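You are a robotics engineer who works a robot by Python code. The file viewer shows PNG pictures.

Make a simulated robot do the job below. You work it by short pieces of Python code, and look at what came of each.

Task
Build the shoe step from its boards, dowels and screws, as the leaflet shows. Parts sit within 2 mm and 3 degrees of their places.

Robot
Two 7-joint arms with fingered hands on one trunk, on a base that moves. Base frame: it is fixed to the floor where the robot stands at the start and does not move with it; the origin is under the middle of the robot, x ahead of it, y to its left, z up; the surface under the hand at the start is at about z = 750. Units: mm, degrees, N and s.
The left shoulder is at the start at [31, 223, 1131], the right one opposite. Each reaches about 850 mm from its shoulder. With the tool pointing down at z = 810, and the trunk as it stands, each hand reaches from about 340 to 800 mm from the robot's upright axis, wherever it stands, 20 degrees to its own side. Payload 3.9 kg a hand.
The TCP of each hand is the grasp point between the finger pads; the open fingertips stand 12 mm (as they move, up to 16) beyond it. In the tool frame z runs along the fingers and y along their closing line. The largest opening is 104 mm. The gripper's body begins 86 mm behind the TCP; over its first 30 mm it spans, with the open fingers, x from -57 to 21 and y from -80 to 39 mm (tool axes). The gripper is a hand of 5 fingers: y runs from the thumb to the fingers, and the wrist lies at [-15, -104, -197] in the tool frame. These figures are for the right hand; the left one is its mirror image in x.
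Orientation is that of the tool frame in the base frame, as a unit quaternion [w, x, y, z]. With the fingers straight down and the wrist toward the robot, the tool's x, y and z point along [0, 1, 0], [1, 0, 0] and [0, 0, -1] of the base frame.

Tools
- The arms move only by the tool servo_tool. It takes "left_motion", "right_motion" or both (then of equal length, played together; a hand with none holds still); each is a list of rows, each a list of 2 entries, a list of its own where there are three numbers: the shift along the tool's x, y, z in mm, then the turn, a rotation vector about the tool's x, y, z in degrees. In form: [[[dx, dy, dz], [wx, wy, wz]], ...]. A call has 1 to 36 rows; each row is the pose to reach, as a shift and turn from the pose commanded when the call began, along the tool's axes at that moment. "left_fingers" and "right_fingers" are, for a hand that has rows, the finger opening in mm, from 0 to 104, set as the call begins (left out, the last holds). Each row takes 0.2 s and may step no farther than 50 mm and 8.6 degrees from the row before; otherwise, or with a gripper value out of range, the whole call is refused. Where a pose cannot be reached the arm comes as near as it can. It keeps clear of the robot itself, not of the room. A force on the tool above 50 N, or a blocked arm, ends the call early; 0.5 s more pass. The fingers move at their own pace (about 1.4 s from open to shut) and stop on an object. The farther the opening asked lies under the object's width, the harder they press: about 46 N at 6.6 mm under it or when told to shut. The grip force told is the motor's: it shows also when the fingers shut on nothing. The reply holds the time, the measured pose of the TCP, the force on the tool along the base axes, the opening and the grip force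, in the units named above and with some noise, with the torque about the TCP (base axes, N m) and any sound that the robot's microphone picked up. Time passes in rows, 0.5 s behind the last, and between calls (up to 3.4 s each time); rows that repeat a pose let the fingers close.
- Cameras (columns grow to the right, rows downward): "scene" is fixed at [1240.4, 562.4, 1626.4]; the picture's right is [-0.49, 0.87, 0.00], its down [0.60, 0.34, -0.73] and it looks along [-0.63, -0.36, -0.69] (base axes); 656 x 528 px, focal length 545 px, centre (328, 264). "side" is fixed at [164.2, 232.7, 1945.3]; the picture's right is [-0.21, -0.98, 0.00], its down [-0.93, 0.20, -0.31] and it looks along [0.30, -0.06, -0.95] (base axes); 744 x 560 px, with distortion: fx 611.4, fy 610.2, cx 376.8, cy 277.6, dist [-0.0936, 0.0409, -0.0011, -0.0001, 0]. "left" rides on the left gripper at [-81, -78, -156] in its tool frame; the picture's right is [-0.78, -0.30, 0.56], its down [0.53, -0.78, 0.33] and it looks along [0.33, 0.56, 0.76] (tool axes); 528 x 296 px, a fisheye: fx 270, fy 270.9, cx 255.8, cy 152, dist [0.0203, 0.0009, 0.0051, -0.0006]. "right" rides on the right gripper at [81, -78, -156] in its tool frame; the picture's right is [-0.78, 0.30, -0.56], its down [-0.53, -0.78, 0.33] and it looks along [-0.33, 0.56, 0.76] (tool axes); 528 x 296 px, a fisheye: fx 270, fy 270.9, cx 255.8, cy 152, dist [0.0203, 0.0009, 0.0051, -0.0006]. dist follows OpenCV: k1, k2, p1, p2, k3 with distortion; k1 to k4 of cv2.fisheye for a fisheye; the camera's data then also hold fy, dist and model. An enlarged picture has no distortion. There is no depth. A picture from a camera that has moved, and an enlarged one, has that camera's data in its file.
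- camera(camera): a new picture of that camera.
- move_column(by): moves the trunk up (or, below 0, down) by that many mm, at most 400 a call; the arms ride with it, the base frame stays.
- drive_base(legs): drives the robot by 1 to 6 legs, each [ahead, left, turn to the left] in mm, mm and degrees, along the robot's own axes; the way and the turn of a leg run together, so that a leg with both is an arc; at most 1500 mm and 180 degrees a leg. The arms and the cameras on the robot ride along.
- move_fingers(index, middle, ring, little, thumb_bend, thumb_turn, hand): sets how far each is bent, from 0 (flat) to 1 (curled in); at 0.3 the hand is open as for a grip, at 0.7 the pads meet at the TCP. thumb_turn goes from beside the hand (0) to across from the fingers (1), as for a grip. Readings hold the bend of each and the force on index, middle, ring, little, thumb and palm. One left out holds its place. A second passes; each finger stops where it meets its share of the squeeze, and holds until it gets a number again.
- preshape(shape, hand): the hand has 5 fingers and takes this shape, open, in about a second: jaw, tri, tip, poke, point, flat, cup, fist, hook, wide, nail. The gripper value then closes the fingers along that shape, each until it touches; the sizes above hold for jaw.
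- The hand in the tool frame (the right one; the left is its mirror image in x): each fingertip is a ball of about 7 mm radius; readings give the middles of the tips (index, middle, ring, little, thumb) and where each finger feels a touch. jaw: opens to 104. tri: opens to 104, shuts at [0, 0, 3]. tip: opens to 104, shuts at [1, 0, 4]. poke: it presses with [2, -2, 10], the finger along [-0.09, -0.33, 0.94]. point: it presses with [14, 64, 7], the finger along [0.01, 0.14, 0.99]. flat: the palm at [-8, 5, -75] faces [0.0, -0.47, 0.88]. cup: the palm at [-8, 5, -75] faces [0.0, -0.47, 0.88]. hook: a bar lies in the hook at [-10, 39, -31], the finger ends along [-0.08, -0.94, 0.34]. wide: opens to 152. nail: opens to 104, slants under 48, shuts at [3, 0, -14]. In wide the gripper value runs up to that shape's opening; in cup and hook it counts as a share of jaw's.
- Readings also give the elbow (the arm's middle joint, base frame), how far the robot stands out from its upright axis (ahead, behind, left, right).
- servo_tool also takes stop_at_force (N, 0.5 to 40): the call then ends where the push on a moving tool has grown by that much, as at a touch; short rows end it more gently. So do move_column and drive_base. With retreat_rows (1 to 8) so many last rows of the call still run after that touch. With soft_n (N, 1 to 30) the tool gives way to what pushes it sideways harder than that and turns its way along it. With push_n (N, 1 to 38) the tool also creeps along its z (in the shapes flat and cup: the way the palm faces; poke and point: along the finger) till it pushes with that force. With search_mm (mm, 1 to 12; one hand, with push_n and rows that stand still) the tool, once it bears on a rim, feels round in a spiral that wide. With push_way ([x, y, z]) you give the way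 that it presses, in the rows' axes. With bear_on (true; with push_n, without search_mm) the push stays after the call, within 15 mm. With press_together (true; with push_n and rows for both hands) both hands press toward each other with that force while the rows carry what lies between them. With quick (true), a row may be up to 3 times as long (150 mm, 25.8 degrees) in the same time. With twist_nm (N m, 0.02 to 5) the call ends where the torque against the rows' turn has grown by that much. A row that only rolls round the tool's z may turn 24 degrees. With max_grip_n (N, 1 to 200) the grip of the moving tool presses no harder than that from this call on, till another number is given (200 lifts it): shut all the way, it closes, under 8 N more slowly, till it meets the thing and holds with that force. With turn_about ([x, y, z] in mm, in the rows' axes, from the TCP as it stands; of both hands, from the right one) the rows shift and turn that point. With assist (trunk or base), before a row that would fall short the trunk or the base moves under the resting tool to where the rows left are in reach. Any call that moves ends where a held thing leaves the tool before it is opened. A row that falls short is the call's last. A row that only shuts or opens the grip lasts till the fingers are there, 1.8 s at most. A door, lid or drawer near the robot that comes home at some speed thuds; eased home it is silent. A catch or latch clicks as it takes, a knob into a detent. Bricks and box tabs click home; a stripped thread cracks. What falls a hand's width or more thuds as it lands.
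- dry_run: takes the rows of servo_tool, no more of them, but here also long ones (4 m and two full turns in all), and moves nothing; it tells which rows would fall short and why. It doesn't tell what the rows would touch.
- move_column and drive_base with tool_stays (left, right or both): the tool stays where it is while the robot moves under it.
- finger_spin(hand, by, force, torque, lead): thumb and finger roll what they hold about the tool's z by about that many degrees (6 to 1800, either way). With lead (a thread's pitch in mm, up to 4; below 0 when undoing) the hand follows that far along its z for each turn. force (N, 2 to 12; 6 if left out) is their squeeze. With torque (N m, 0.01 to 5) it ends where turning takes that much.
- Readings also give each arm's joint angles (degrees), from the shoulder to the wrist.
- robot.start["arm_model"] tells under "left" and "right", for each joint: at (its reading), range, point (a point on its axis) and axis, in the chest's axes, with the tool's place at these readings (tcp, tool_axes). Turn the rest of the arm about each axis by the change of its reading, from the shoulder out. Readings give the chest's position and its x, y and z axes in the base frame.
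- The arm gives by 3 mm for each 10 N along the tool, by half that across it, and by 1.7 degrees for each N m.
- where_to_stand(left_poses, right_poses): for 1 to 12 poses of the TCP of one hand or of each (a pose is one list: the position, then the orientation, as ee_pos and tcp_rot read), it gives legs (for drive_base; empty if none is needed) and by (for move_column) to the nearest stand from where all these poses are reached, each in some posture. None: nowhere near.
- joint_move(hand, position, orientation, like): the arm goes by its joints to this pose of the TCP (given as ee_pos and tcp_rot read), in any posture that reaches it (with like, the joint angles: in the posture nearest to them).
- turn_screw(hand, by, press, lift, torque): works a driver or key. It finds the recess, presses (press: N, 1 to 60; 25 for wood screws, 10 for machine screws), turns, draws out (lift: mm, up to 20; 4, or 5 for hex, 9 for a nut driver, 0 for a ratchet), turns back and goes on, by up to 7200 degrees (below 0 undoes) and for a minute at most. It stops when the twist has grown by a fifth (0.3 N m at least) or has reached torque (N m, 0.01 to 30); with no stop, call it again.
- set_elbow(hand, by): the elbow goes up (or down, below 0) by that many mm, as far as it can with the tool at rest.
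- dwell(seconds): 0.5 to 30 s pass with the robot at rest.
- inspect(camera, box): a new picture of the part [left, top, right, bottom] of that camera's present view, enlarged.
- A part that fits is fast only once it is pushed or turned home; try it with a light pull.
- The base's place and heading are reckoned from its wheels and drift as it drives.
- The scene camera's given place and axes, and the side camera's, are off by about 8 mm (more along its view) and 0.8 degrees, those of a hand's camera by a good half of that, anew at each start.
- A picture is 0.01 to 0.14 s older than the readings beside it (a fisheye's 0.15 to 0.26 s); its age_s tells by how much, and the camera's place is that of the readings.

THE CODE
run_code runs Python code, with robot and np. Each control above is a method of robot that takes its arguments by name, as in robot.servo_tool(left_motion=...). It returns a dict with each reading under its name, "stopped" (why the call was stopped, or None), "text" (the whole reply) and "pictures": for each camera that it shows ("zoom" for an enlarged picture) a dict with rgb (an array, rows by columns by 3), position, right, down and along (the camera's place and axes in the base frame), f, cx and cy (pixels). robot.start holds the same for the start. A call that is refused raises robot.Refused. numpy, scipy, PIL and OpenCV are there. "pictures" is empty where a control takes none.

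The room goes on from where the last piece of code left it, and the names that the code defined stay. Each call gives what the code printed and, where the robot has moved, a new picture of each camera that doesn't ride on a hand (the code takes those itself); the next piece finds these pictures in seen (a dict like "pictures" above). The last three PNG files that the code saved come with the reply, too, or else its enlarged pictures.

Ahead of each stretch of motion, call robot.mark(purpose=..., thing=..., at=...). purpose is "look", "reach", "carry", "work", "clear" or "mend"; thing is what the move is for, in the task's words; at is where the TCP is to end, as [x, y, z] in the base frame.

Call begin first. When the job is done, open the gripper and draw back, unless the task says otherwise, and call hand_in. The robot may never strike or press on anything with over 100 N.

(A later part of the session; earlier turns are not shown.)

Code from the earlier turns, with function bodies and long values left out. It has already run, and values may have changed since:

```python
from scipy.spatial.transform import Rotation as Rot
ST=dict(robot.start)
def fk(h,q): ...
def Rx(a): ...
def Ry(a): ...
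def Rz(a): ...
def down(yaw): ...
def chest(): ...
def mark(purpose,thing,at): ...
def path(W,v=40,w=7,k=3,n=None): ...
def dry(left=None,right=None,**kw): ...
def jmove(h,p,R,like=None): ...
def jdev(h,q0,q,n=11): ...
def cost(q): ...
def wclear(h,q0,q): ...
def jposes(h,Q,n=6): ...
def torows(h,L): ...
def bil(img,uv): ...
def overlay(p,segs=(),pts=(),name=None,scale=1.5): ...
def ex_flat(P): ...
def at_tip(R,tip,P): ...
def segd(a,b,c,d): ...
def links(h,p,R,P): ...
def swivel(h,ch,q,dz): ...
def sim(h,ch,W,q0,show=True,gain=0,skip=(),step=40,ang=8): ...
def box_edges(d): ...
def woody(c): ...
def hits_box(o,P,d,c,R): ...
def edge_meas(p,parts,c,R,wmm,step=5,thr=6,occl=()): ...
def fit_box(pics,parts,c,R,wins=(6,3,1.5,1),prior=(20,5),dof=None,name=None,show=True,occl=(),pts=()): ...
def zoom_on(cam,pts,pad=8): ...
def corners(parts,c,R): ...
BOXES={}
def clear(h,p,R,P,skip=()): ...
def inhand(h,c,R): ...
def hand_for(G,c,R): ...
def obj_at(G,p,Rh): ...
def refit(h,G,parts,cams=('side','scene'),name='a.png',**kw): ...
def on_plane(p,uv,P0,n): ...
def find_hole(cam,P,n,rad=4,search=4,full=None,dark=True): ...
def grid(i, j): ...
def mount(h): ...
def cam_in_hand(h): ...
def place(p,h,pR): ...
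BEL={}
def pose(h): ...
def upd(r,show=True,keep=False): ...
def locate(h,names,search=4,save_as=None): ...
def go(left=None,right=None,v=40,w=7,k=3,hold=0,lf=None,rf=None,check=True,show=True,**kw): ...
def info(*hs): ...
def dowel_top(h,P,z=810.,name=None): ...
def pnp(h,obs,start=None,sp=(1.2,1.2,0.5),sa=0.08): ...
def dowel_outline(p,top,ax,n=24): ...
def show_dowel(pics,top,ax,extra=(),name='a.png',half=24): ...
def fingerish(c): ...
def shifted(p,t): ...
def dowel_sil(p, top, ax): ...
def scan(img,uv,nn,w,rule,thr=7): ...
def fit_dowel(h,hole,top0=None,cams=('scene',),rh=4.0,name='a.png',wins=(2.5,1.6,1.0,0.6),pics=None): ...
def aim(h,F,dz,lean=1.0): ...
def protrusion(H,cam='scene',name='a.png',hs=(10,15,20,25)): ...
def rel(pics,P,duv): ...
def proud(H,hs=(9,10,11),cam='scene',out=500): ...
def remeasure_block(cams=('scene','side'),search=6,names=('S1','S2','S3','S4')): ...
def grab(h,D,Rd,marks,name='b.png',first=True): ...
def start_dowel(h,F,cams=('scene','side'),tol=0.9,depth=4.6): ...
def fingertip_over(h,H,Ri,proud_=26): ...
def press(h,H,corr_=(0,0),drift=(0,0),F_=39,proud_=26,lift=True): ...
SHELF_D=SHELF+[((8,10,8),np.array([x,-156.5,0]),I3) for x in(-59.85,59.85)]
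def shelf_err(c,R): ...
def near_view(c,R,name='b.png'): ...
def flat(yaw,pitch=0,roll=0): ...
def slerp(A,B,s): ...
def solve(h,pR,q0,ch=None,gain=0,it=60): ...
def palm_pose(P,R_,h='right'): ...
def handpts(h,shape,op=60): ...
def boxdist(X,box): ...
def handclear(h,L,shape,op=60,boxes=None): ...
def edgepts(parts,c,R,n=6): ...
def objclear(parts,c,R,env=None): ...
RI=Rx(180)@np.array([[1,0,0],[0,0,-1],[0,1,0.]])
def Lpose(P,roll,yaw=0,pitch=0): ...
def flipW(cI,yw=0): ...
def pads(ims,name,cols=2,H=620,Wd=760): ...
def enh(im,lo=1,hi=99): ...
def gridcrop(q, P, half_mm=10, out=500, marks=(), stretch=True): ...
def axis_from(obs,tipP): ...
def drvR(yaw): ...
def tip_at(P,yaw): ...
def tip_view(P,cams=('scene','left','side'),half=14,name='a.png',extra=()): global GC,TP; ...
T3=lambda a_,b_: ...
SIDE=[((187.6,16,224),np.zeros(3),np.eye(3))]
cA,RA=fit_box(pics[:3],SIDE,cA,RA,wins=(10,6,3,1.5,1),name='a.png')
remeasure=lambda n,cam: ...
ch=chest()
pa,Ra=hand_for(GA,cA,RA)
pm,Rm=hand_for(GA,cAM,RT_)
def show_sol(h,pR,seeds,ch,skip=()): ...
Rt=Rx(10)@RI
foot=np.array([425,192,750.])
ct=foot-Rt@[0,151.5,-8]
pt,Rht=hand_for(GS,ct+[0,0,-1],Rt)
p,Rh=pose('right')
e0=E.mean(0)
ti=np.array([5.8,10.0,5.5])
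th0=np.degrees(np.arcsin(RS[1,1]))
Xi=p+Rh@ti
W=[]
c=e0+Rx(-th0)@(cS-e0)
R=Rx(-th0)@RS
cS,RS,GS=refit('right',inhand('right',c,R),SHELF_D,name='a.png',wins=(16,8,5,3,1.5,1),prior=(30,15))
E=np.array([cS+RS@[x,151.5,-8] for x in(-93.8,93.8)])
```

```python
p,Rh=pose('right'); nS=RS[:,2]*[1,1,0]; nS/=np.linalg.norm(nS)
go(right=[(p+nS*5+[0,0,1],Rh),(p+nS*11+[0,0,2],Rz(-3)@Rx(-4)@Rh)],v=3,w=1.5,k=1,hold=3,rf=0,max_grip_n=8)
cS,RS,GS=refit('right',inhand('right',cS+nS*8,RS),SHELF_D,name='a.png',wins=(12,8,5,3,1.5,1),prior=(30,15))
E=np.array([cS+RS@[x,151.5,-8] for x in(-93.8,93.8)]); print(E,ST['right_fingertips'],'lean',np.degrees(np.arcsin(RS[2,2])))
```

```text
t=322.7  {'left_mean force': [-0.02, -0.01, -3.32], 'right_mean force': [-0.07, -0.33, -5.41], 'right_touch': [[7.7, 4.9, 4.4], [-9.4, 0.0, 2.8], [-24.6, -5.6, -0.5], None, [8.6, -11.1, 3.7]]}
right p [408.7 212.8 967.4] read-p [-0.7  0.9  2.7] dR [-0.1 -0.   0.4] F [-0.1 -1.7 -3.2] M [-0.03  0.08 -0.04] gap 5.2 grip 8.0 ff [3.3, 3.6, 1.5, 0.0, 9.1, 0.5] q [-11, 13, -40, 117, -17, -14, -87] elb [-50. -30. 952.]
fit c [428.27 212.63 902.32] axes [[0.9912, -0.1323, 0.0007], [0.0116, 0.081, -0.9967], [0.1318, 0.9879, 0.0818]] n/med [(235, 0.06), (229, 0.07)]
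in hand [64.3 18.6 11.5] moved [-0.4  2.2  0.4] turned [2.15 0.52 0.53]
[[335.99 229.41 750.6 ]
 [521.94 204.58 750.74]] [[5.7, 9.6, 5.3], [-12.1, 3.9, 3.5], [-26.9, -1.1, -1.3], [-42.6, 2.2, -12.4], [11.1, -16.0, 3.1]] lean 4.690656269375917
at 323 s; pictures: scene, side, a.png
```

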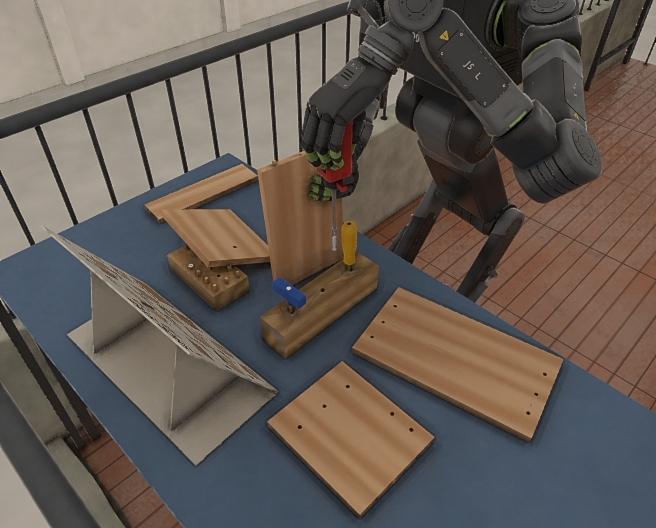

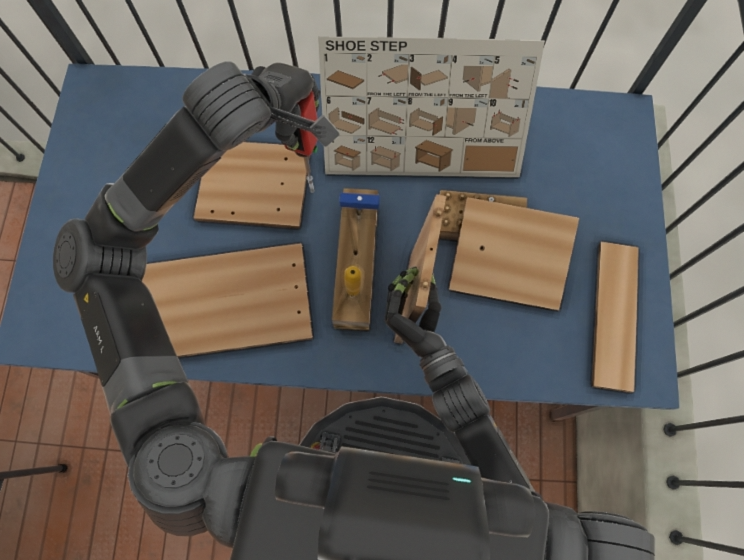

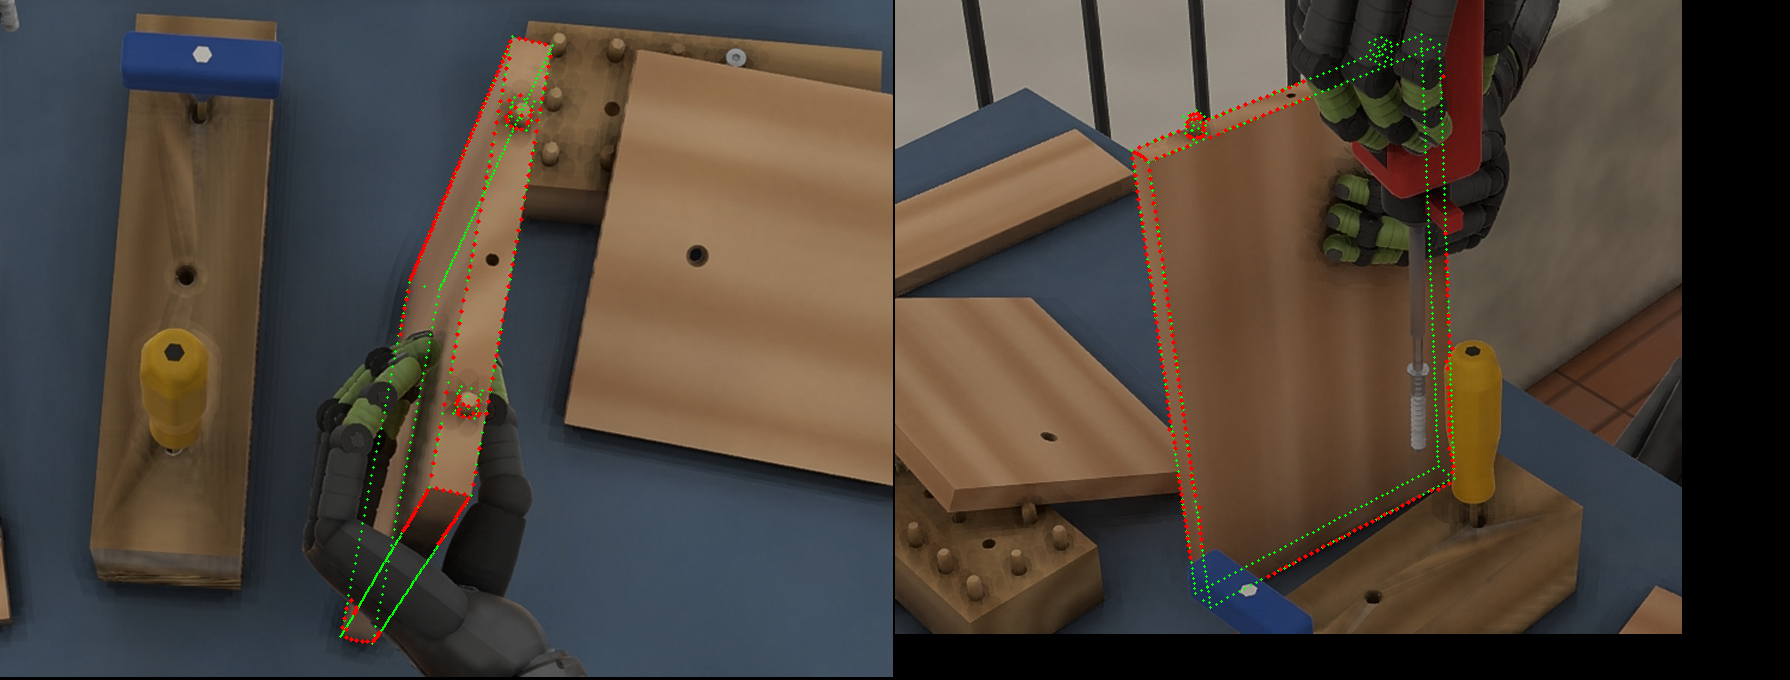

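```python
p,Rh=pose('right'); yS=np.degrees(np.arctan2(RS[1,0],RS[0,0])); Rt=Rz(yS)@RI; ct=np.array([427,203,901.5])
pt,Rht=hand_for(GS,ct,Rt); print(pt-p)
go(right=[(pt+[0,0,1.5],Rht),(pt+[0,0,-4.5],Rht)],v=3,w=1.5,k=2,hold=2)
cS,RS,GS=refit('right',inhand('right',ct,Rt),SHELF_D,name='a.png',wins=(12,8,5,3,1.5,1),prior=(30,15))
E=np.array([cS+RS@[x,151.5,-8] for x in(-93.8,93.8)]); print(E,ST['right_fingertips'],'lean',np.degrees(np.arcsin(RS[2,2])))
```

```text
[-0.51 -4.35 -0.82]
t=324.6  {'left_mean force': [0.18, 0.24, -3.29], 'right_mean force': [-0.63, -0.51, 3.64], 'right_touch': [[7.8, 5.5, 5.2], [-8.3, -1.2, 3.2], None, None, [7.3, -11.9, 2.2]]}
right p [408.1 208.4 962.1] read-p [0.5 1.2 5.1] dR [ 0.5 -0.1  0.1] F [-0.3 -0.9  4.3] M [ 0.07  0.05 -0.07] gap 5.8 grip 7.7 ff [5.6, 3.0, 0.0, 0.0, 9.3, 1.0] q [-10, 14, -41, 118, -18, -18, -88] elb [-46. -33. 952.]
fit c [427.43 210.23 902.23] axes [[0.993, -0.1178, 0.0008], [0.0119, 0.0939, -0.9955], [0.1172, 0.9886, 0.0947]] n/med [(233, 0.05), (201, 0.06)]
in hand [57.  23.8 11.8] moved [-3.1  6.6 -0.2] turned [-0.13 -0.21  5.49]
[[335.15 227.6  750.58]
 [521.44 205.5  750.73]] [[5.7, 9.6, 5.3], [-12.1, 3.9, 3.5], [-26.9, 0.0, -0.2], [-42.6, 2.2, -12.4], [9.2, -16.1, 3.0]] lean 5.432955652988949
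at 325 s; pictures: scene, side, a.png
```

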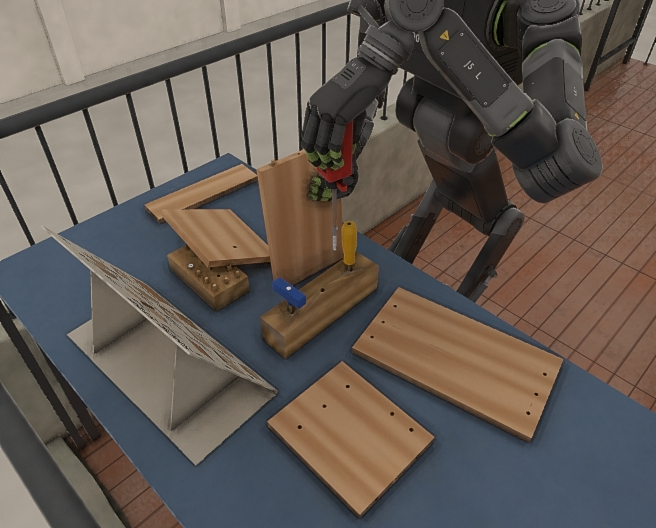

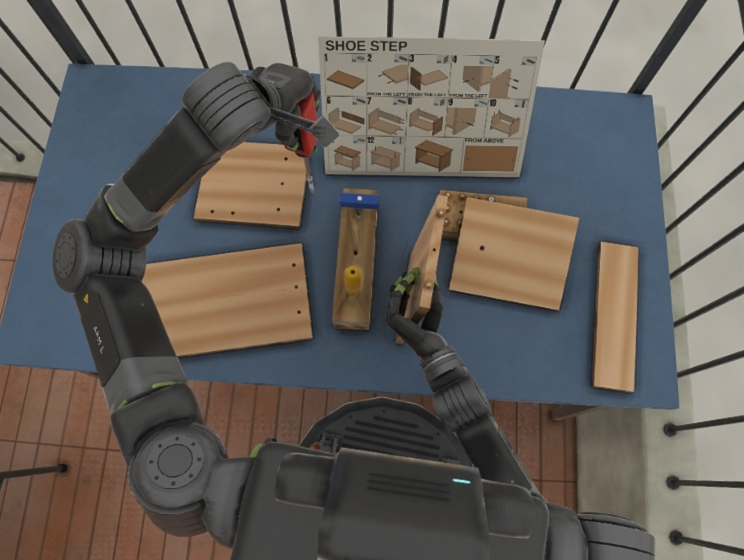

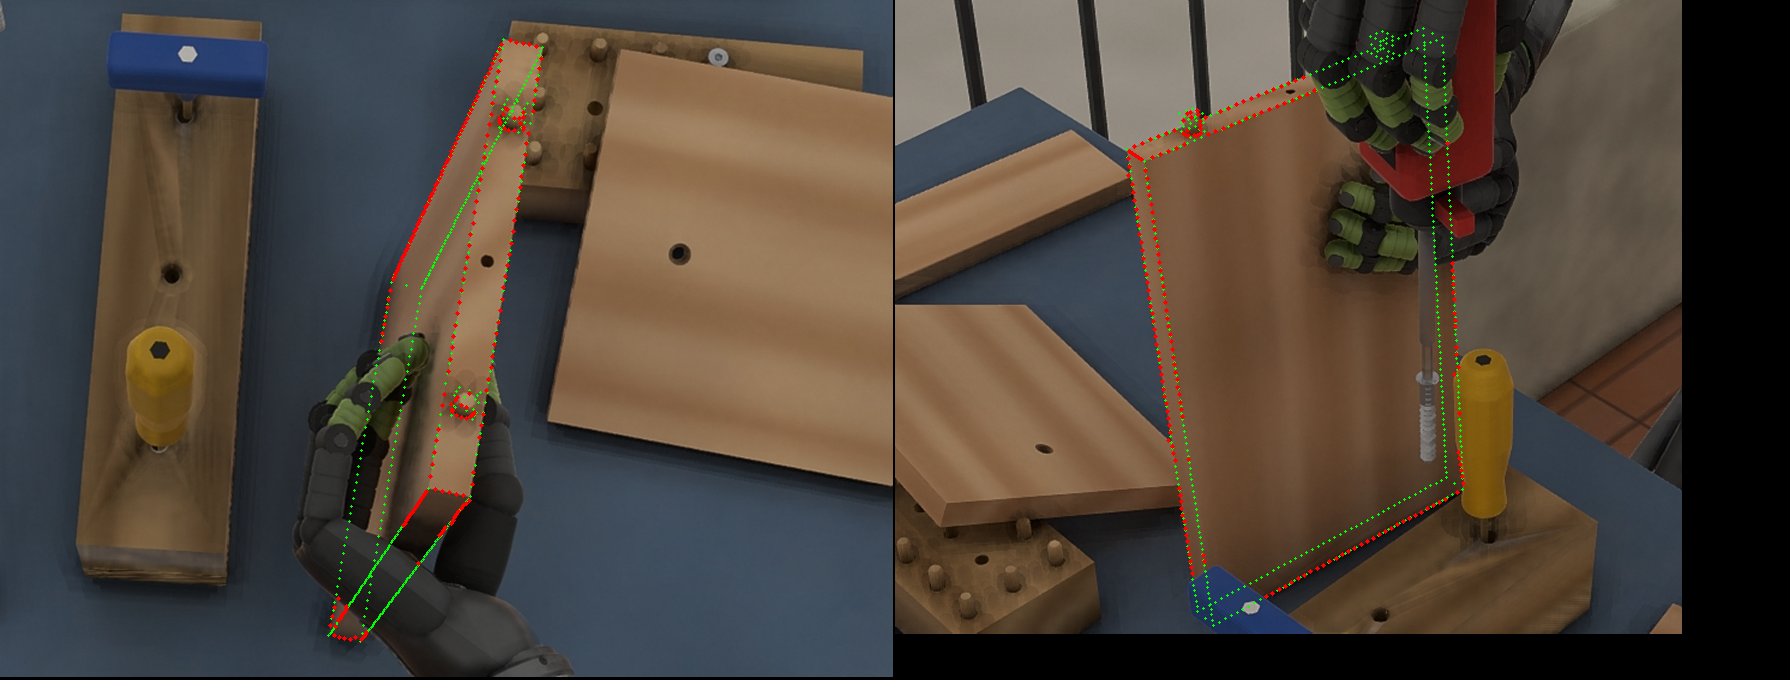

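```python
p,Rh=pose('right'); nS=RS[:,2]*[1,1,0]; nS/=np.linalg.norm(nS)
go(right=[(p+nS*10+[0,0,1.2],Rh),(p+nS*20+[0,0,2.2],Rh)],v=4,k=2,hold=2)
Rt=Rz(np.degrees(np.arctan2(RS[1,0],RS[0,0])))@RI; ct=E.mean(0)+8*nS+[0,0,151]
cS,RS,GS=refit('right',inhand('right',ct,Rt),SHELF_D,name=None,wins=(12,8,5,3,1.5,1),prior=(30,15))
E=np.array([cS+RS@[x,151.5,-8] for x in(-93.8,93.8)]); print(E,ST['right_fingertips'],'lean',np.degrees(np.arcsin(RS[2,2])))
```

```text
t=326.7  {'left_mean force': [-0.46, 0.23, -3.24], 'right_mean force': [1.18, -0.6, 0.16], 'right_touch': [[8.2, 5.8, 4.8], [-9.9, 0.0, 3.5], None, None, [7.6, -12.2, 3.0]]}
right p [410.5 228.3 964.3] read-p [-0.1  1.7  2.9] dR [0.1 0.2 0.2] F [ 0.8 -0.3  0.9] M [-0.06  0.02  0.02] gap 5.9 grip 8.0 ff [4.3, 4.3, 0.1, 0.0, 8.6, 0.0] q [-11, 10, -42, 117, -17, -19, -92] elb [-46. -18. 949.]
fit c [428.93 223.92 902.34] axes [[0.9929, -0.1186, 0.0001], [0.0005, 0.0034, -1.0], [0.1186, 0.9929, 0.0034]] n/med [(23, 0.09), (215, 0.06)]
in hand [61.  18.6 11.3] moved [-0.5 -0.8 -0.2] turned [0.07 0.01 0.19]
[[334.92 227.62 750.8 ]
 [521.2  205.36 750.82]] [[5.7, 9.6, 5.3], [-11.1, 6.0, 2.9], [-26.6, 1.2, -0.6], [-42.6, 2.2, -12.4], [9.5, -17.6, 3.0]] lean 0.1964712140142433
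at 327 s; pictures: scene, side, 1125_zoom.png, 1127_zoom.png
```

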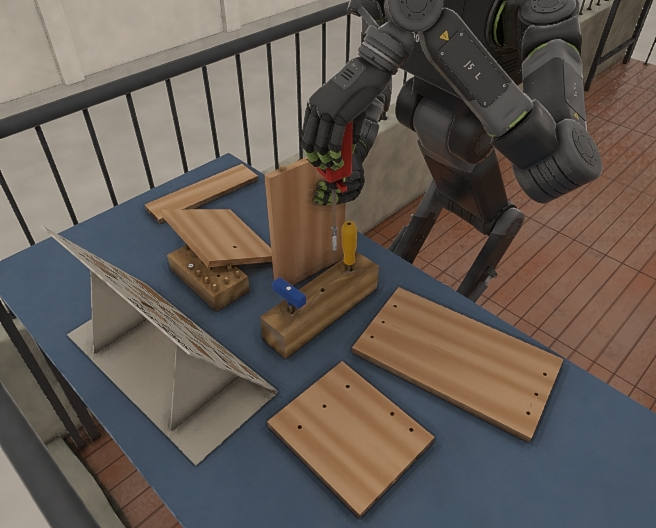

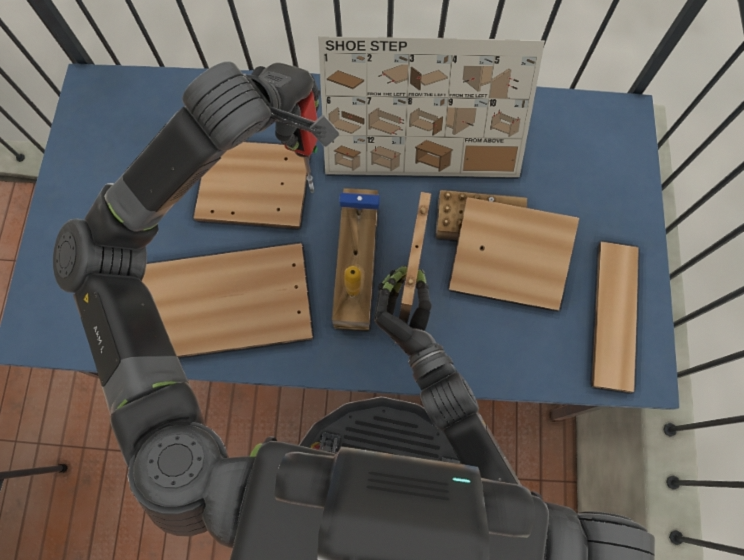

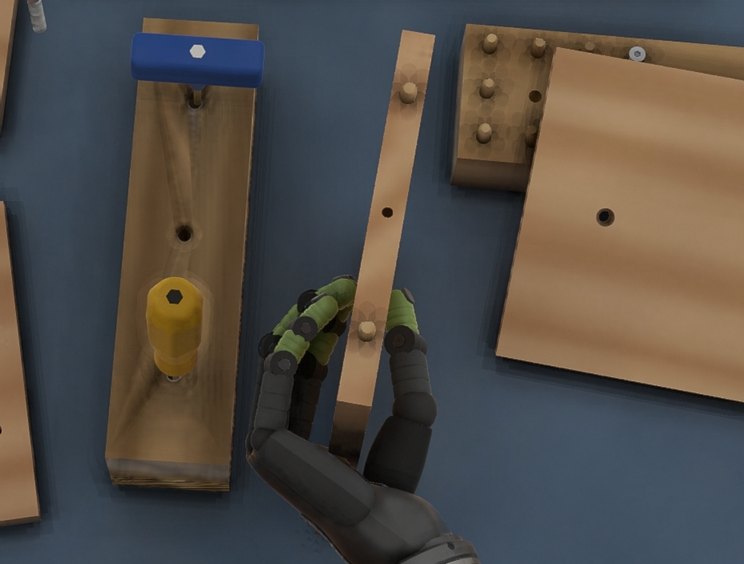

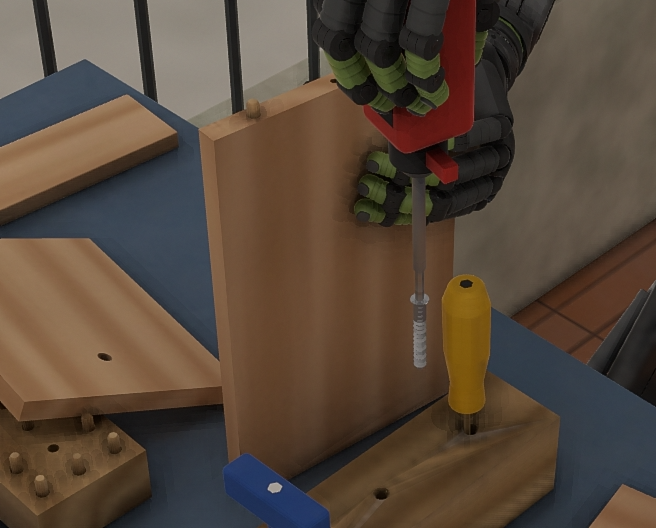

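```python
BEL.pop('right',None); p,Rh=pose('right'); ch=chest(); q0=np.array(ST['right_joint angles']); xS=RS[:,0]
BOXES['shelf']=((187.6,323,16),cS+[0,0,0],RS); BOXES['A']=((187.6,16,224),cA,RA)
W1=[(p-xS*12+[0,0,3],Rh),(p-xS*22+[0,0,60],Rh),(p-xS*22+[0,0,140],Rh),(np.array([420,150,1125.]),Rz(-3)@Ry(8)@Rh)]
q1,log=sim('right',ch,[(p,Rh)]+W1,q0,skip=('shelf',),step=25)
GA=(np.array([-58.,-3,50]),np.eye(3)); pa,Ra=hand_for(GA,cA,RA); print(pa)
def pitched(R_,a): return R_@Rx(a)      # about the tool's x; negative tips z toward +y
Rp=pitched(Ra,-13); pre=pa-Ra[:,2]*82-Ra[:,1]*8
ch2=(ch[0]+[9,0,-110],ch[1])
qp,e=solve('right',(pre+[0,0,110],Rp),[45,28,-25,45,95,-80,45],ch); print(qp,e)
qm=(q1+qp)/2+np.array([0,0,0,0,0,0,0.])
W2=jposes('right',[q1,qp],8)
q2,log=sim('right',ch,[W1[-1]]+W2,q1,step=25)
L=path([(p,Rh)]+W1+W2,28,7,3); print(len(L),handclear('right',L,'jaw',50))
```

```text
[399. 231. 970.] [-13  10 -42 119 -18 -19 -92] err 0.0 elbow [-58. -12. 950.] clear (68, 'hand', 'sdrv')
  [ 389.  233. 1027.] [-11  10 -45 129 -17 -31 -94] err 0.0 elbow [-47. -14. 949.] clear (77, 'hand', 'sdrv')
  [ 389.  233. 1107.] [ -3   6 -47 139 -13 -50 -97] err 0.0 elbow [  0.   4. 943.] clear (113, 'hand', 'sdrv')
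  [ 420.  150. 1125.] [  7  11 -31 141   7 -63 -97] err 15.8 elbow [ 55. -33. 951.] clear (168, 'hand', 'sdrv')
[570.67 -38.87 819.32]
[ 42.94  37.27 -26.09  51.76  88.63 -74.1   67.32] 2.6350838104550017e-13
  [ 458.  154. 1037.] [  4  -2 -20 130  18 -70 -96] err 13.4 elbow [ 50.  36. 946.] clear (3, 'hand', 'shelf')
  [471. 138. 966.] [  7  -8 -11 119  21 -78 -84] err 0.0 elbow [ 69.  66. 951.] clear (4, 'hand', 'shelf')
  [476. 111. 915.] [ 12 -13   0 108  20 -86 -69] err 0.0 elbow [101.  84. 962.] clear (24, 'hand', 'shelf')
  [480.  79. 885.] [ 20 -15  12  96  17 -92 -51] err 0.0 elbow [139.  87. 978.] clear (62, 'hand', 'shelf')
  [490.  42. 877.] [ 28 -14  24  85  13 -97 -31] err 0.0 elbow [180.  73. 997.] clear (81, 'hand', 'A')
  [507.  -1. 886.] [  37  -11   36   74    9 -100   -9] err 0.0 elbow [ 218.   44. 1022.] clear (61, 'hand', 'A')
  [532. -54. 907.] [  46   -5   48   63    5 -102   15] err 0.0 elbow [ 248.    4. 1051.] clear (57, 'hand', 'A')
  [ 557. -120.  937.] [  53    3   58   52    3 -102   41] err 0.0 elbow [ 265.  -46. 1084.] clear (59, 'wrist', 'handrail')
45 [10, 9, 9, 9, 15, 11, 10, 19, 22, 19, 9, 0, -1, 0, 1, 5, 9, 15, 22, 29, 37, 46, 56, 66, 72, 63, 57, 51, 45, 41, 37, 34, 32, 30, 29, 29, 29, 29, 33, 38, 41, 47, 53, 57, 59]
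at 327 s; pictures: none, as the robot has not moved
```

```python
W1=[(p-xS*12+[0,0,3],Rh),(p-xS*25+[0,0,60],Ry(-6)@Rh),(p-xS*30+[0,0,138],Ry(-14)@Rh),(np.array([420,170,1125.]),Rz(6)@Ry(-20)@Rh),(np.array([470,60,1110.]),Rz(18)@Ry(-18)@Rx(-8)@Rh)]
q1,log=sim('right',ch,[(p,Rh)]+W1,q0,skip=('shelf',),step=25)
L=path([(p,Rh)]+W1,22,7,3); print(len(L),handclear('right',L,'jaw',50))
qp2,e=solve('right',(pre+[0,0,110],Rp),[43,37,-26,52,-91,74,-113],ch); print(qp2,e)
W2=jposes('right',[q1,qp2],10); print([w[0].round(0).tolist() for w in W2],handclear('right',W2,'jaw',50))
dry(right=W1,v=22); dry(right=W1+W2,v=30)
q2,log=sim('right',ch,[W1[-1]]+W2,q1,step=25)
```

```text
[399. 231. 970.] [-13  10 -42 119 -18 -19 -92] err 0.0 elbow [-58. -12. 950.] clear (68, 'hand', 'sdrv')
  [ 386.  233. 1027.] [-14  10 -43 126 -21 -21 -95] err 0.0 elbow [-64. -10. 951.] clear (76, 'hand', 'sdrv')
  [ 381.  234. 1105.] [-10   9 -46 133 -22 -24 -98] err 0.0 elbow [-45.  -7. 948.] clear (108, 'hand', 'sdrv')
  [ 420.  170. 1125.] [  1  26 -38 131  -7 -14 -90] err 0.0 elbow [   9. -112.  972.] clear (149, 'hand', 'sdrv')
  [ 470.   60. 1110.] [ 20  56 -43 118   8  10 -79] err 0.0 elbow [  46. -248. 1093.] clear (82, 'elbow', 'handrail')
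18 [10, 10, 10, 10, 9, 13, 15, 7, -4, 0, 13, 21, 31, 46, 64, 83, 96, 102]
[  42.91   37.32  -26.17   51.85  -91.29   74.04 -112.63] 1.92364459654061e-13
[[491.0, 43.0, 1125.0], [508.0, 29.0, 1133.0], [522.0, 17.0, 1131.0], [535.0, 5.0, 1120.0], [547.0, -8.0, 1101.0], [558.0, -25.0, 1075.0], [566.0, -45.0, 1043.0], [570.0, -69.0, 1008.0], [567.0, -94.0, 972.0], [557.0, -120.0, 937.0]] [117, 128, 142, 155, 175, 164, 130, 97, 75, 59]
dry 18 rows: ['every row is in reach']
dry 31 rows: ['every row is in reach']
  [ 491.   43. 1125.] [ 23  55 -43 112   1  16 -85] err 0.0 elbow [  59. -245. 1093.] clear (82, 'elbow', 'handrail')
  [ 508.   29. 1133.] [ 27  54 -43 105  -5  22 -91] err 0.0 elbow [  72. -244. 1095.] clear (85, 'elbow', 'handrail')
  [ 522.   17. 1131.] [ 31  53 -45  98 -12  28 -97] err 0.0 elbow [  86. -243. 1100.] clear (87, 'elbow', 'handrail')
  [ 535.    5. 1120.] [  35   53  -47   92  -18   33 -102] err 0.0 elbow [  99. -243. 1107.] clear (91, 'elbow', 'handrail')
  [ 547.   -8. 1101.] [  39   52  -50   85  -25   37 -106] err 0.0 elbow [ 112. -243. 1115.] clear (95, 'elbow', 'handrail')
  [ 558.  -25. 1075.] [  43   52  -53   78  -32   41 -110] err 0.0 elbow [ 125. -242. 1123.] clear (99, 'elbow', 'handrail')
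  [ 566.  -45. 1043.] [  48   51  -57   72  -39   45 -113] err 0.0 elbow [ 137. -241. 1132.] clear (105, 'elbow', 'handrail')
  [ 570.  -69. 1008.] [  52   50  -61   65  -45   49 -115] err 0.0 elbow [ 150. -239. 1140.] clear (93, 'wrist', 'handrail')
  [567. -94. 972.] [  55   49  -65   59  -51   53 -116] err 0.0 elbow [ 162. -235. 1147.] clear (75, 'wrist', 'handrail')
  [ 557. -120.  937.] [  58   47  -69   52  -57   58 -117] err 0.0 elbow [ 174. -230. 1152.] clear (59, 'wrist', 'handrail')
at 327 s; pictures: scene, side
```

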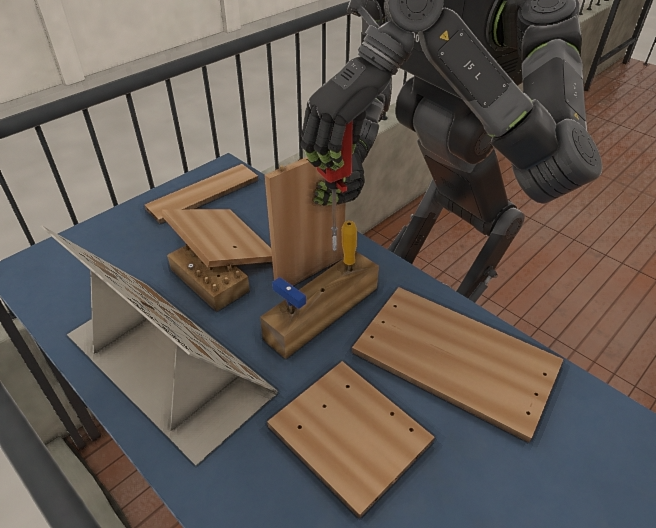

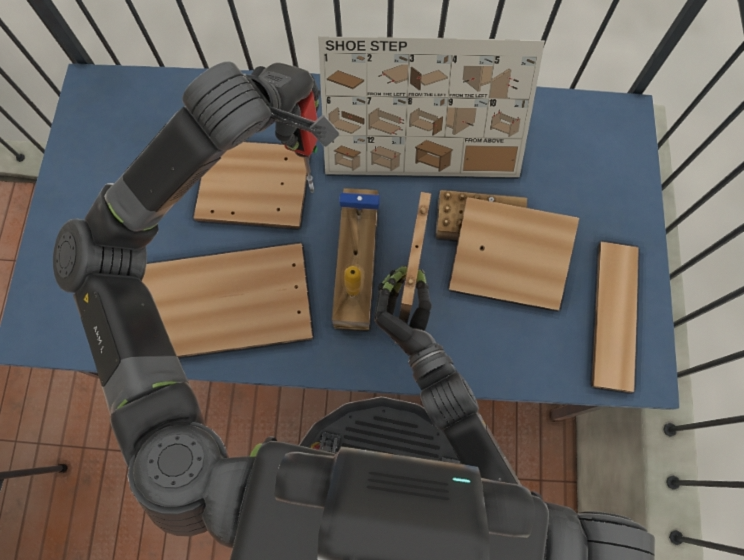

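```python
W1=[(p-xS*12+[0,0,3],Rh),(p-xS*26+[0,0,60],Ry(-5)@Rh),(p-xS*34+[0,0,165],Ry(-13)@Rh),(np.array([400,175,1150.]),Rz(4)@Ry(-20)@Rh),(np.array([470,60,1125.]),Rz(18)@Ry(-18)@Rx(-8)@Rh)]
L=path([(p,Rh)]+W1,22,7,3); hc=handclear('right',L,'jaw',50); print(len(L),hc); assert min(hc)>=8
q1,log=sim('right',ch,[(p,Rh)]+W1,q0,skip=('shelf',),step=25)
mark('mend','left side, lying on the hardware block',pa)
go(right=[(p+[0,0,0.01],Rh)],k=1,rf=50,max_grip_n=200)
go(right=W1,v=22,w=7)
cS,RS=fit_box([zoom_on(k,corners(SHELF_D,cS,RS)) for k in('side','scene')],SHELF_D,cS,RS,wins=(5,3,1.5,1))
```

```text
20 [10, 10, 10, 9, 9, 11, 16, 19, 20, 21, 24, 28, 38, 45, 51, 61, 74, 89, 99, 105]
  [399. 231. 970.] [-13  10 -42 119 -18 -19 -92] err 0.0 elbow [-58. -12. 950.] clear (68, 'hand', 'sdrv')
  [ 385.  233. 1027.] [-14  10 -44 126 -20 -22 -94] err 0.0 elbow [-63. -11. 951.] clear (77, 'hand', 'sdrv')
  [ 377.  234. 1132.] [ -7   8 -48 138 -21 -33 -99] err 0.0 elbow [-28.  -3. 945.] clear (111, 'hand', 'sdrv')
  [ 400.  175. 1150.] [ -1  23 -39 138  -9 -21 -93] err 0.0 elbow [  0. -95. 965.] clear (175, 'hand', 'sdrv')
  [ 470.   60. 1125.] [ 22  58 -44 120  12   8 -81] err 0.0 elbow [  50. -254. 1103.] clear (82, 'elbow', 'handrail')
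t=328.7  {'left_mean force': [0.02, 0.17, -3.21], 'right_mean force': [0.13, 0.21, -0.58]}
right p [410.4 230.  967.2] read-p [-0.3 -0.3  0.4] dR [-0.2  0.1 -0. ] F [-0.1  0.8  1.6] M [ 0.04 -0.02 -0.04] gap 49.3 grip 0.1 ff [0.0, 0.0, 0.0, 0.1, 0.1, 0.2] q [-10, 10, -42, 117, -17, -19, -92] elb [-44. -12. 946.]
t=333.8  
right p [ 470.   60. 1125.] read-p [ 0.5 -2.8 -3.4] dR [ 0.6  0.1 -0.3] F [-0.2  0.8  0.6] M [ 0.02  0.01 -0.06] gap 49.3 grip 0.0 ff [0.0, 0.0, 0.0, 0.0, 0.0, 0.0] q [20, 57, -43, 120, 9, 8, -78] elb [  48. -252. 1096.]
fit c [429.06 224.54 902.32] axes [[0.993, -0.1179, 0.0004], [0.0003, -0.0007, -1.0], [0.1179, 0.993, -0.0007]] n/med [(25, 0.12), (218, 0.06)]
at 334 s; pictures: scene, side, 1137_zoom.png, 1139_zoom.png
```

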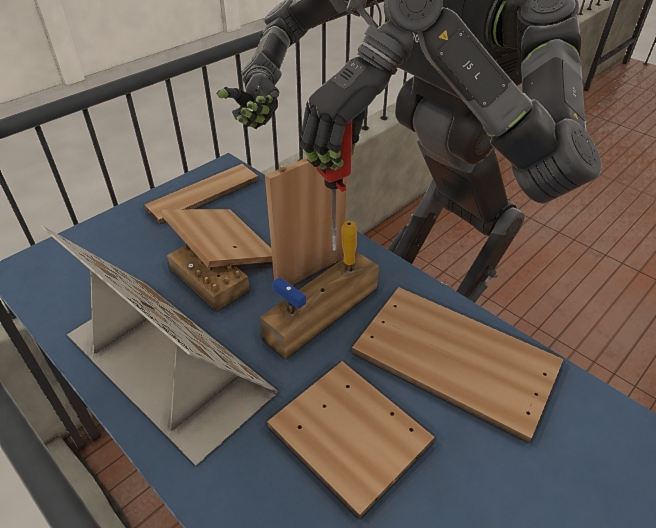

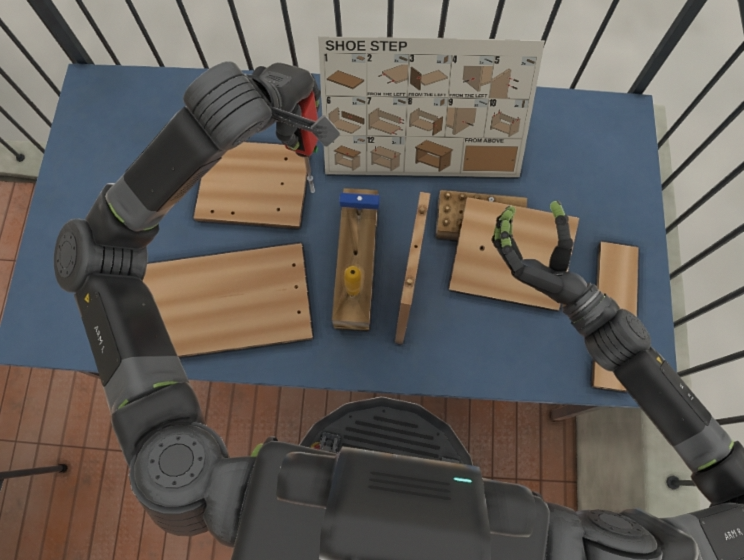

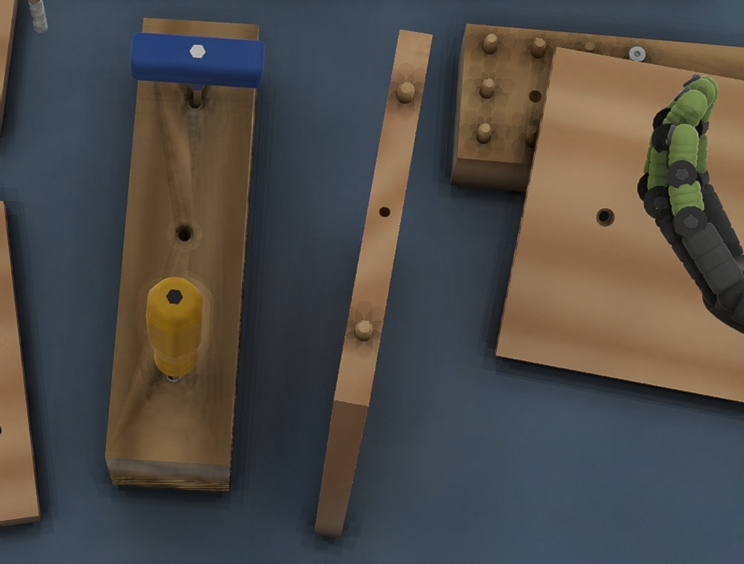

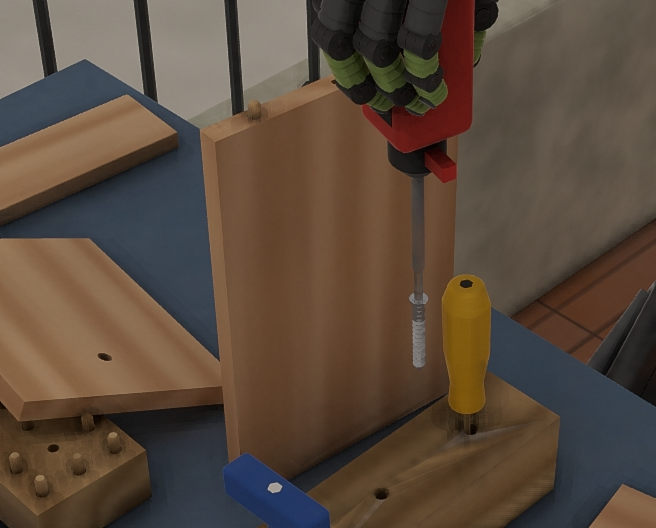

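```python
q1=np.array(ST['right_joint angles']); p,Rh=pose('right')
W2=[(np.array([520,15,1120.]),slerp(Rh,Rp,0.3)),(np.array([555,-45,1050.]),slerp(Rh,Rp,0.65)),(pre+[0,6,135],Rp)]
q2,log=sim('right',chest(),[(p,Rh)]+W2,q1,step=25)
go(right=W2,v=25,w=7,rf=44)
r=upd(robot.move_column(by=-110)); info()
cA,RA=fit_box([zoom_on(k,corners(SIDE,cA,RA),pad=14) for k in('side','scene')],SIDE,cA,RA,wins=(4,2,1))
print(ST['right_fingertips'])
```

```text
[ 520.   15. 1120.] [ 56  63 -72  99 -12  30 -71] err 0.0 elbow [ 104. -277. 1180.] clear (85, 'elbow', 'handrail')
  [ 555.  -45. 1050.] [ 65  55 -78  73 -33  51 -88] err 0.0 elbow [ 151. -259. 1185.] clear (120, 'elbow', 'handrail')
  [ 557. -114.  962.] [  66   51  -82   57  -50   55 -115] err 0.0 elbow [ 172. -245. 1180.] clear (76, 'wrist', 'handrail')
t=337.6  
right p [ 556.6 -113.7  961.8] read-p [ 0.4 -0.4 -6. ] dR [ 0.8  0.  -0.1] F [ 0.6 -0.6 -0.4] M [0.01 0.02 0.05] gap 43.0 grip 0.0 ff [0.1, 0.0, 0.0, 0.1, 0.1, 0.0] q [62, 50, -77, 56, -52, 56, -116] elb [ 167. -241. 1172.]
t=339.5  
left p [ 542.4  399.3 1085.3] read-p [0. 0. 0.] dR [0. 0. 0.] F [-0.6 -0.8 -2.6] M [ 0.01 -0.01  0.01] gap 24.4 grip 46.0 ff [26.6, 15.6, 0.0, 0.0, 42.2, 0.0] q [68, 40, -30, 112, 55, -109, 36] elb [ 347.  629. 1066.]
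right p [ 556.3 -114.3  848.7] read-p [0. 0. 0.] dR [0. 0. 0.] F [ 0.4 -0.5 -0.2] M [0.03 0.01 0.  ] gap 43.0 grip 0.0 ff [0.0, 0.1, 0.0, 0.0, 0.0, 0.0] q [55, 51, -58, 63, -66, 60, -109] elb [ 162. -244. 1031.]
fit c [523.18  17.29 796.47] axes [[0.8998, -0.1194, 0.4195], [0.4159, -0.0549, -0.9077], [0.1315, 0.9913, 0.0002]] n/med [(147, 0.1), (254, 0.06)]
[[5.8, 29.0, 4.9], [-10.9, 28.6, 4.5], [-26.4, 29.5, 0.2], [-41.7, 31.7, -13.3], [-0.3, -29.5, 3.1]]
at 340 s; pictures: scene, side, 1145_zoom.png, 1147_zoom.png
```

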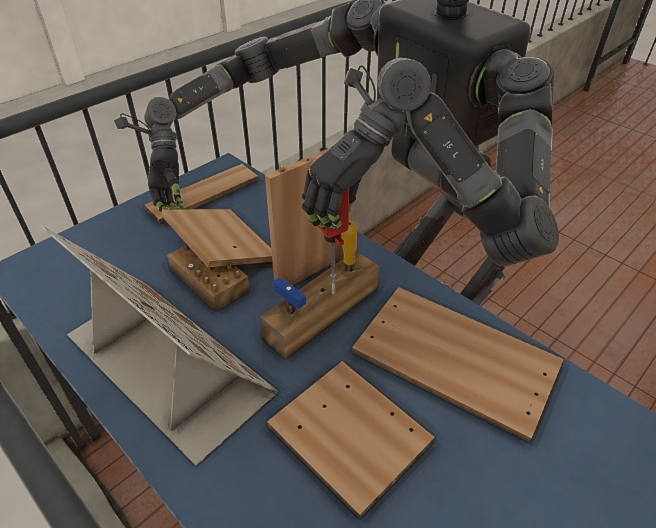

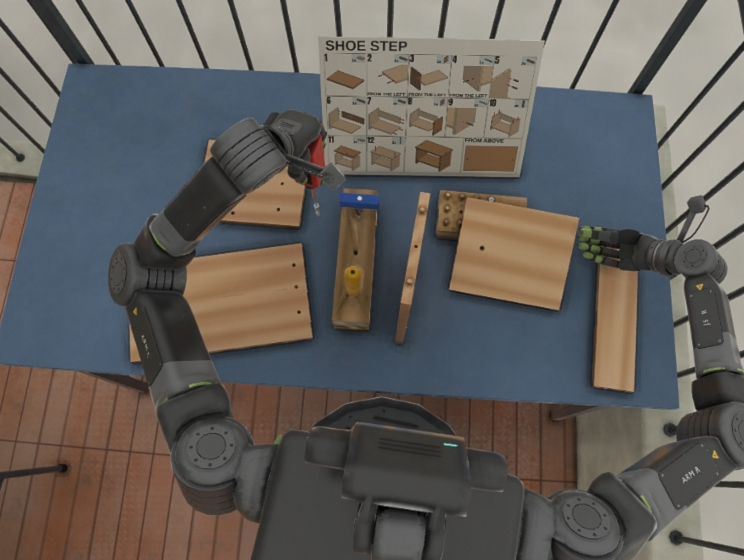

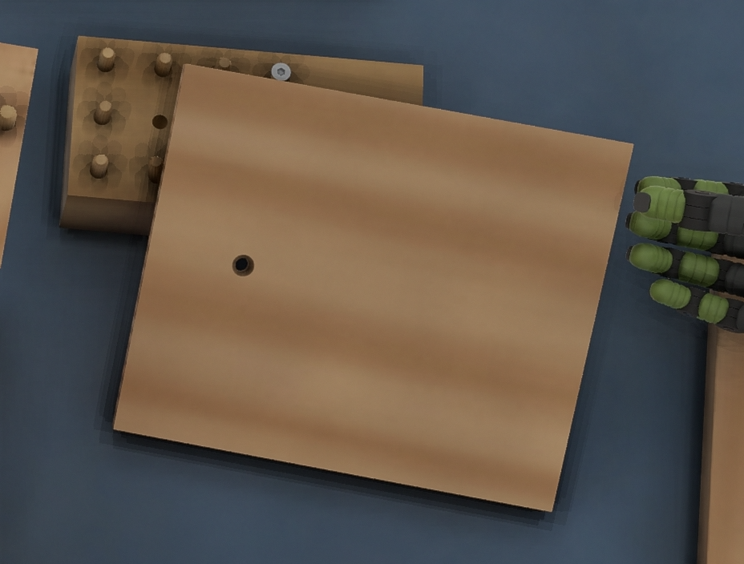

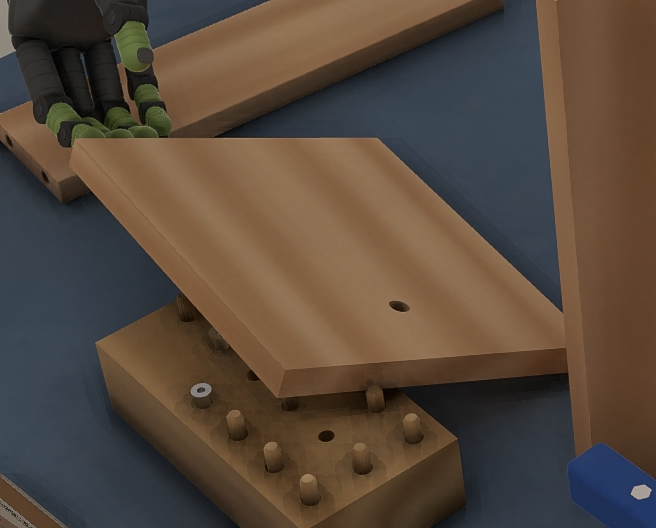

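```python
pa,Ra=hand_for(GA,cA,RA); Rp=pitched(Ra,-13); pre=pa-Ra[:,2]*80-Ra[:,1]*5
W=[(pre+[0,0,10],Rp),(pre,Rp),(pa-Ra[:,2]*45-Ra[:,1]*4,pitched(Ra,-10)),(pa-Ra[:,1]*3,pitched(Ra,-3))]
r=go(right=W,v=8,w=3,k=2,stop_at_force=3)
if not r['stopped']:
    go(right=[(pa+Ra[:,1]*0.5,pitched(Ra,-2))],v=1,k=1,hold=5,rf=0,show=False)
    go(right=[(pa+Ra[:,1]*0.51,pitched(Ra,-2))],k=1,hold=2)
print(ST['right_fingertips'])
cA,RA,GA2=refit('right',inhand('right',cA,RA),SIDE,name='a.png',wins=(8,4,2,1))
```

```text
t=344.1  
right p [568.8 -39.2 820.8] read-p [-1.4 -0.1 -2.3] dR [0.1 0.3 0. ] F [-0.1  0.7 -0.3] M [ 0.01  0.03 -0.03] gap 43.0 grip 0.1 ff [0.1, 0.1, 0.0, 0.0, 0.1, 0.1] q [51, 41, -56, 57, -62, 60, -115] elb [ 189. -207.  994.]
t=347.4  {'left_mean force': [0.04, -0.14, -3.18], 'right_mean force': [-0.42, 0.11, 0.09], 'right_touch': [[5.9, 2.7, 4.1], [-12.5, 2.3, 3.9], [-27.7, 2.0, -0.4], [-41.3, 1.1, -11.6], [0.1, -13.5, 2.7]]}
right p [570.3 -39.4 817.6] read-p [ 1.4 -0.7 -1.8] dR [ 0.1 -0.3 -0.1] F [-0.9 -1.  -1.2] M [ 0.01 -0.23  0.01] gap 2.1 grip 45.9 ff [22.2, 13.9, 4.9, 2.7, 42.6, 0.0] q [51, 40, -55, 53, -60, 61, -118] elb [ 192. -204.  990.]
[[5.7, 6.3, 4.3], [-11.8, 6.5, 4.0], [-28.2, 6.1, -0.6], [-43.8, 6.4, -11.7], [-0.1, -16.7, 2.2]]
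fit c [521.57  17.33 798.28] axes [[0.9171, -0.119, 0.3804], [0.3775, -0.0469, -0.9248], [0.1278, 0.9918, 0.0019]] n/med [(192, 0.18), (242, 0.04)]
in hand [-58.7  -7.6  49.6] moved [-0.7 -2.3 -0.3] turned [ 0.17 -0.24  2.44]
at 348 s; pictures: scene, side, a.png
```

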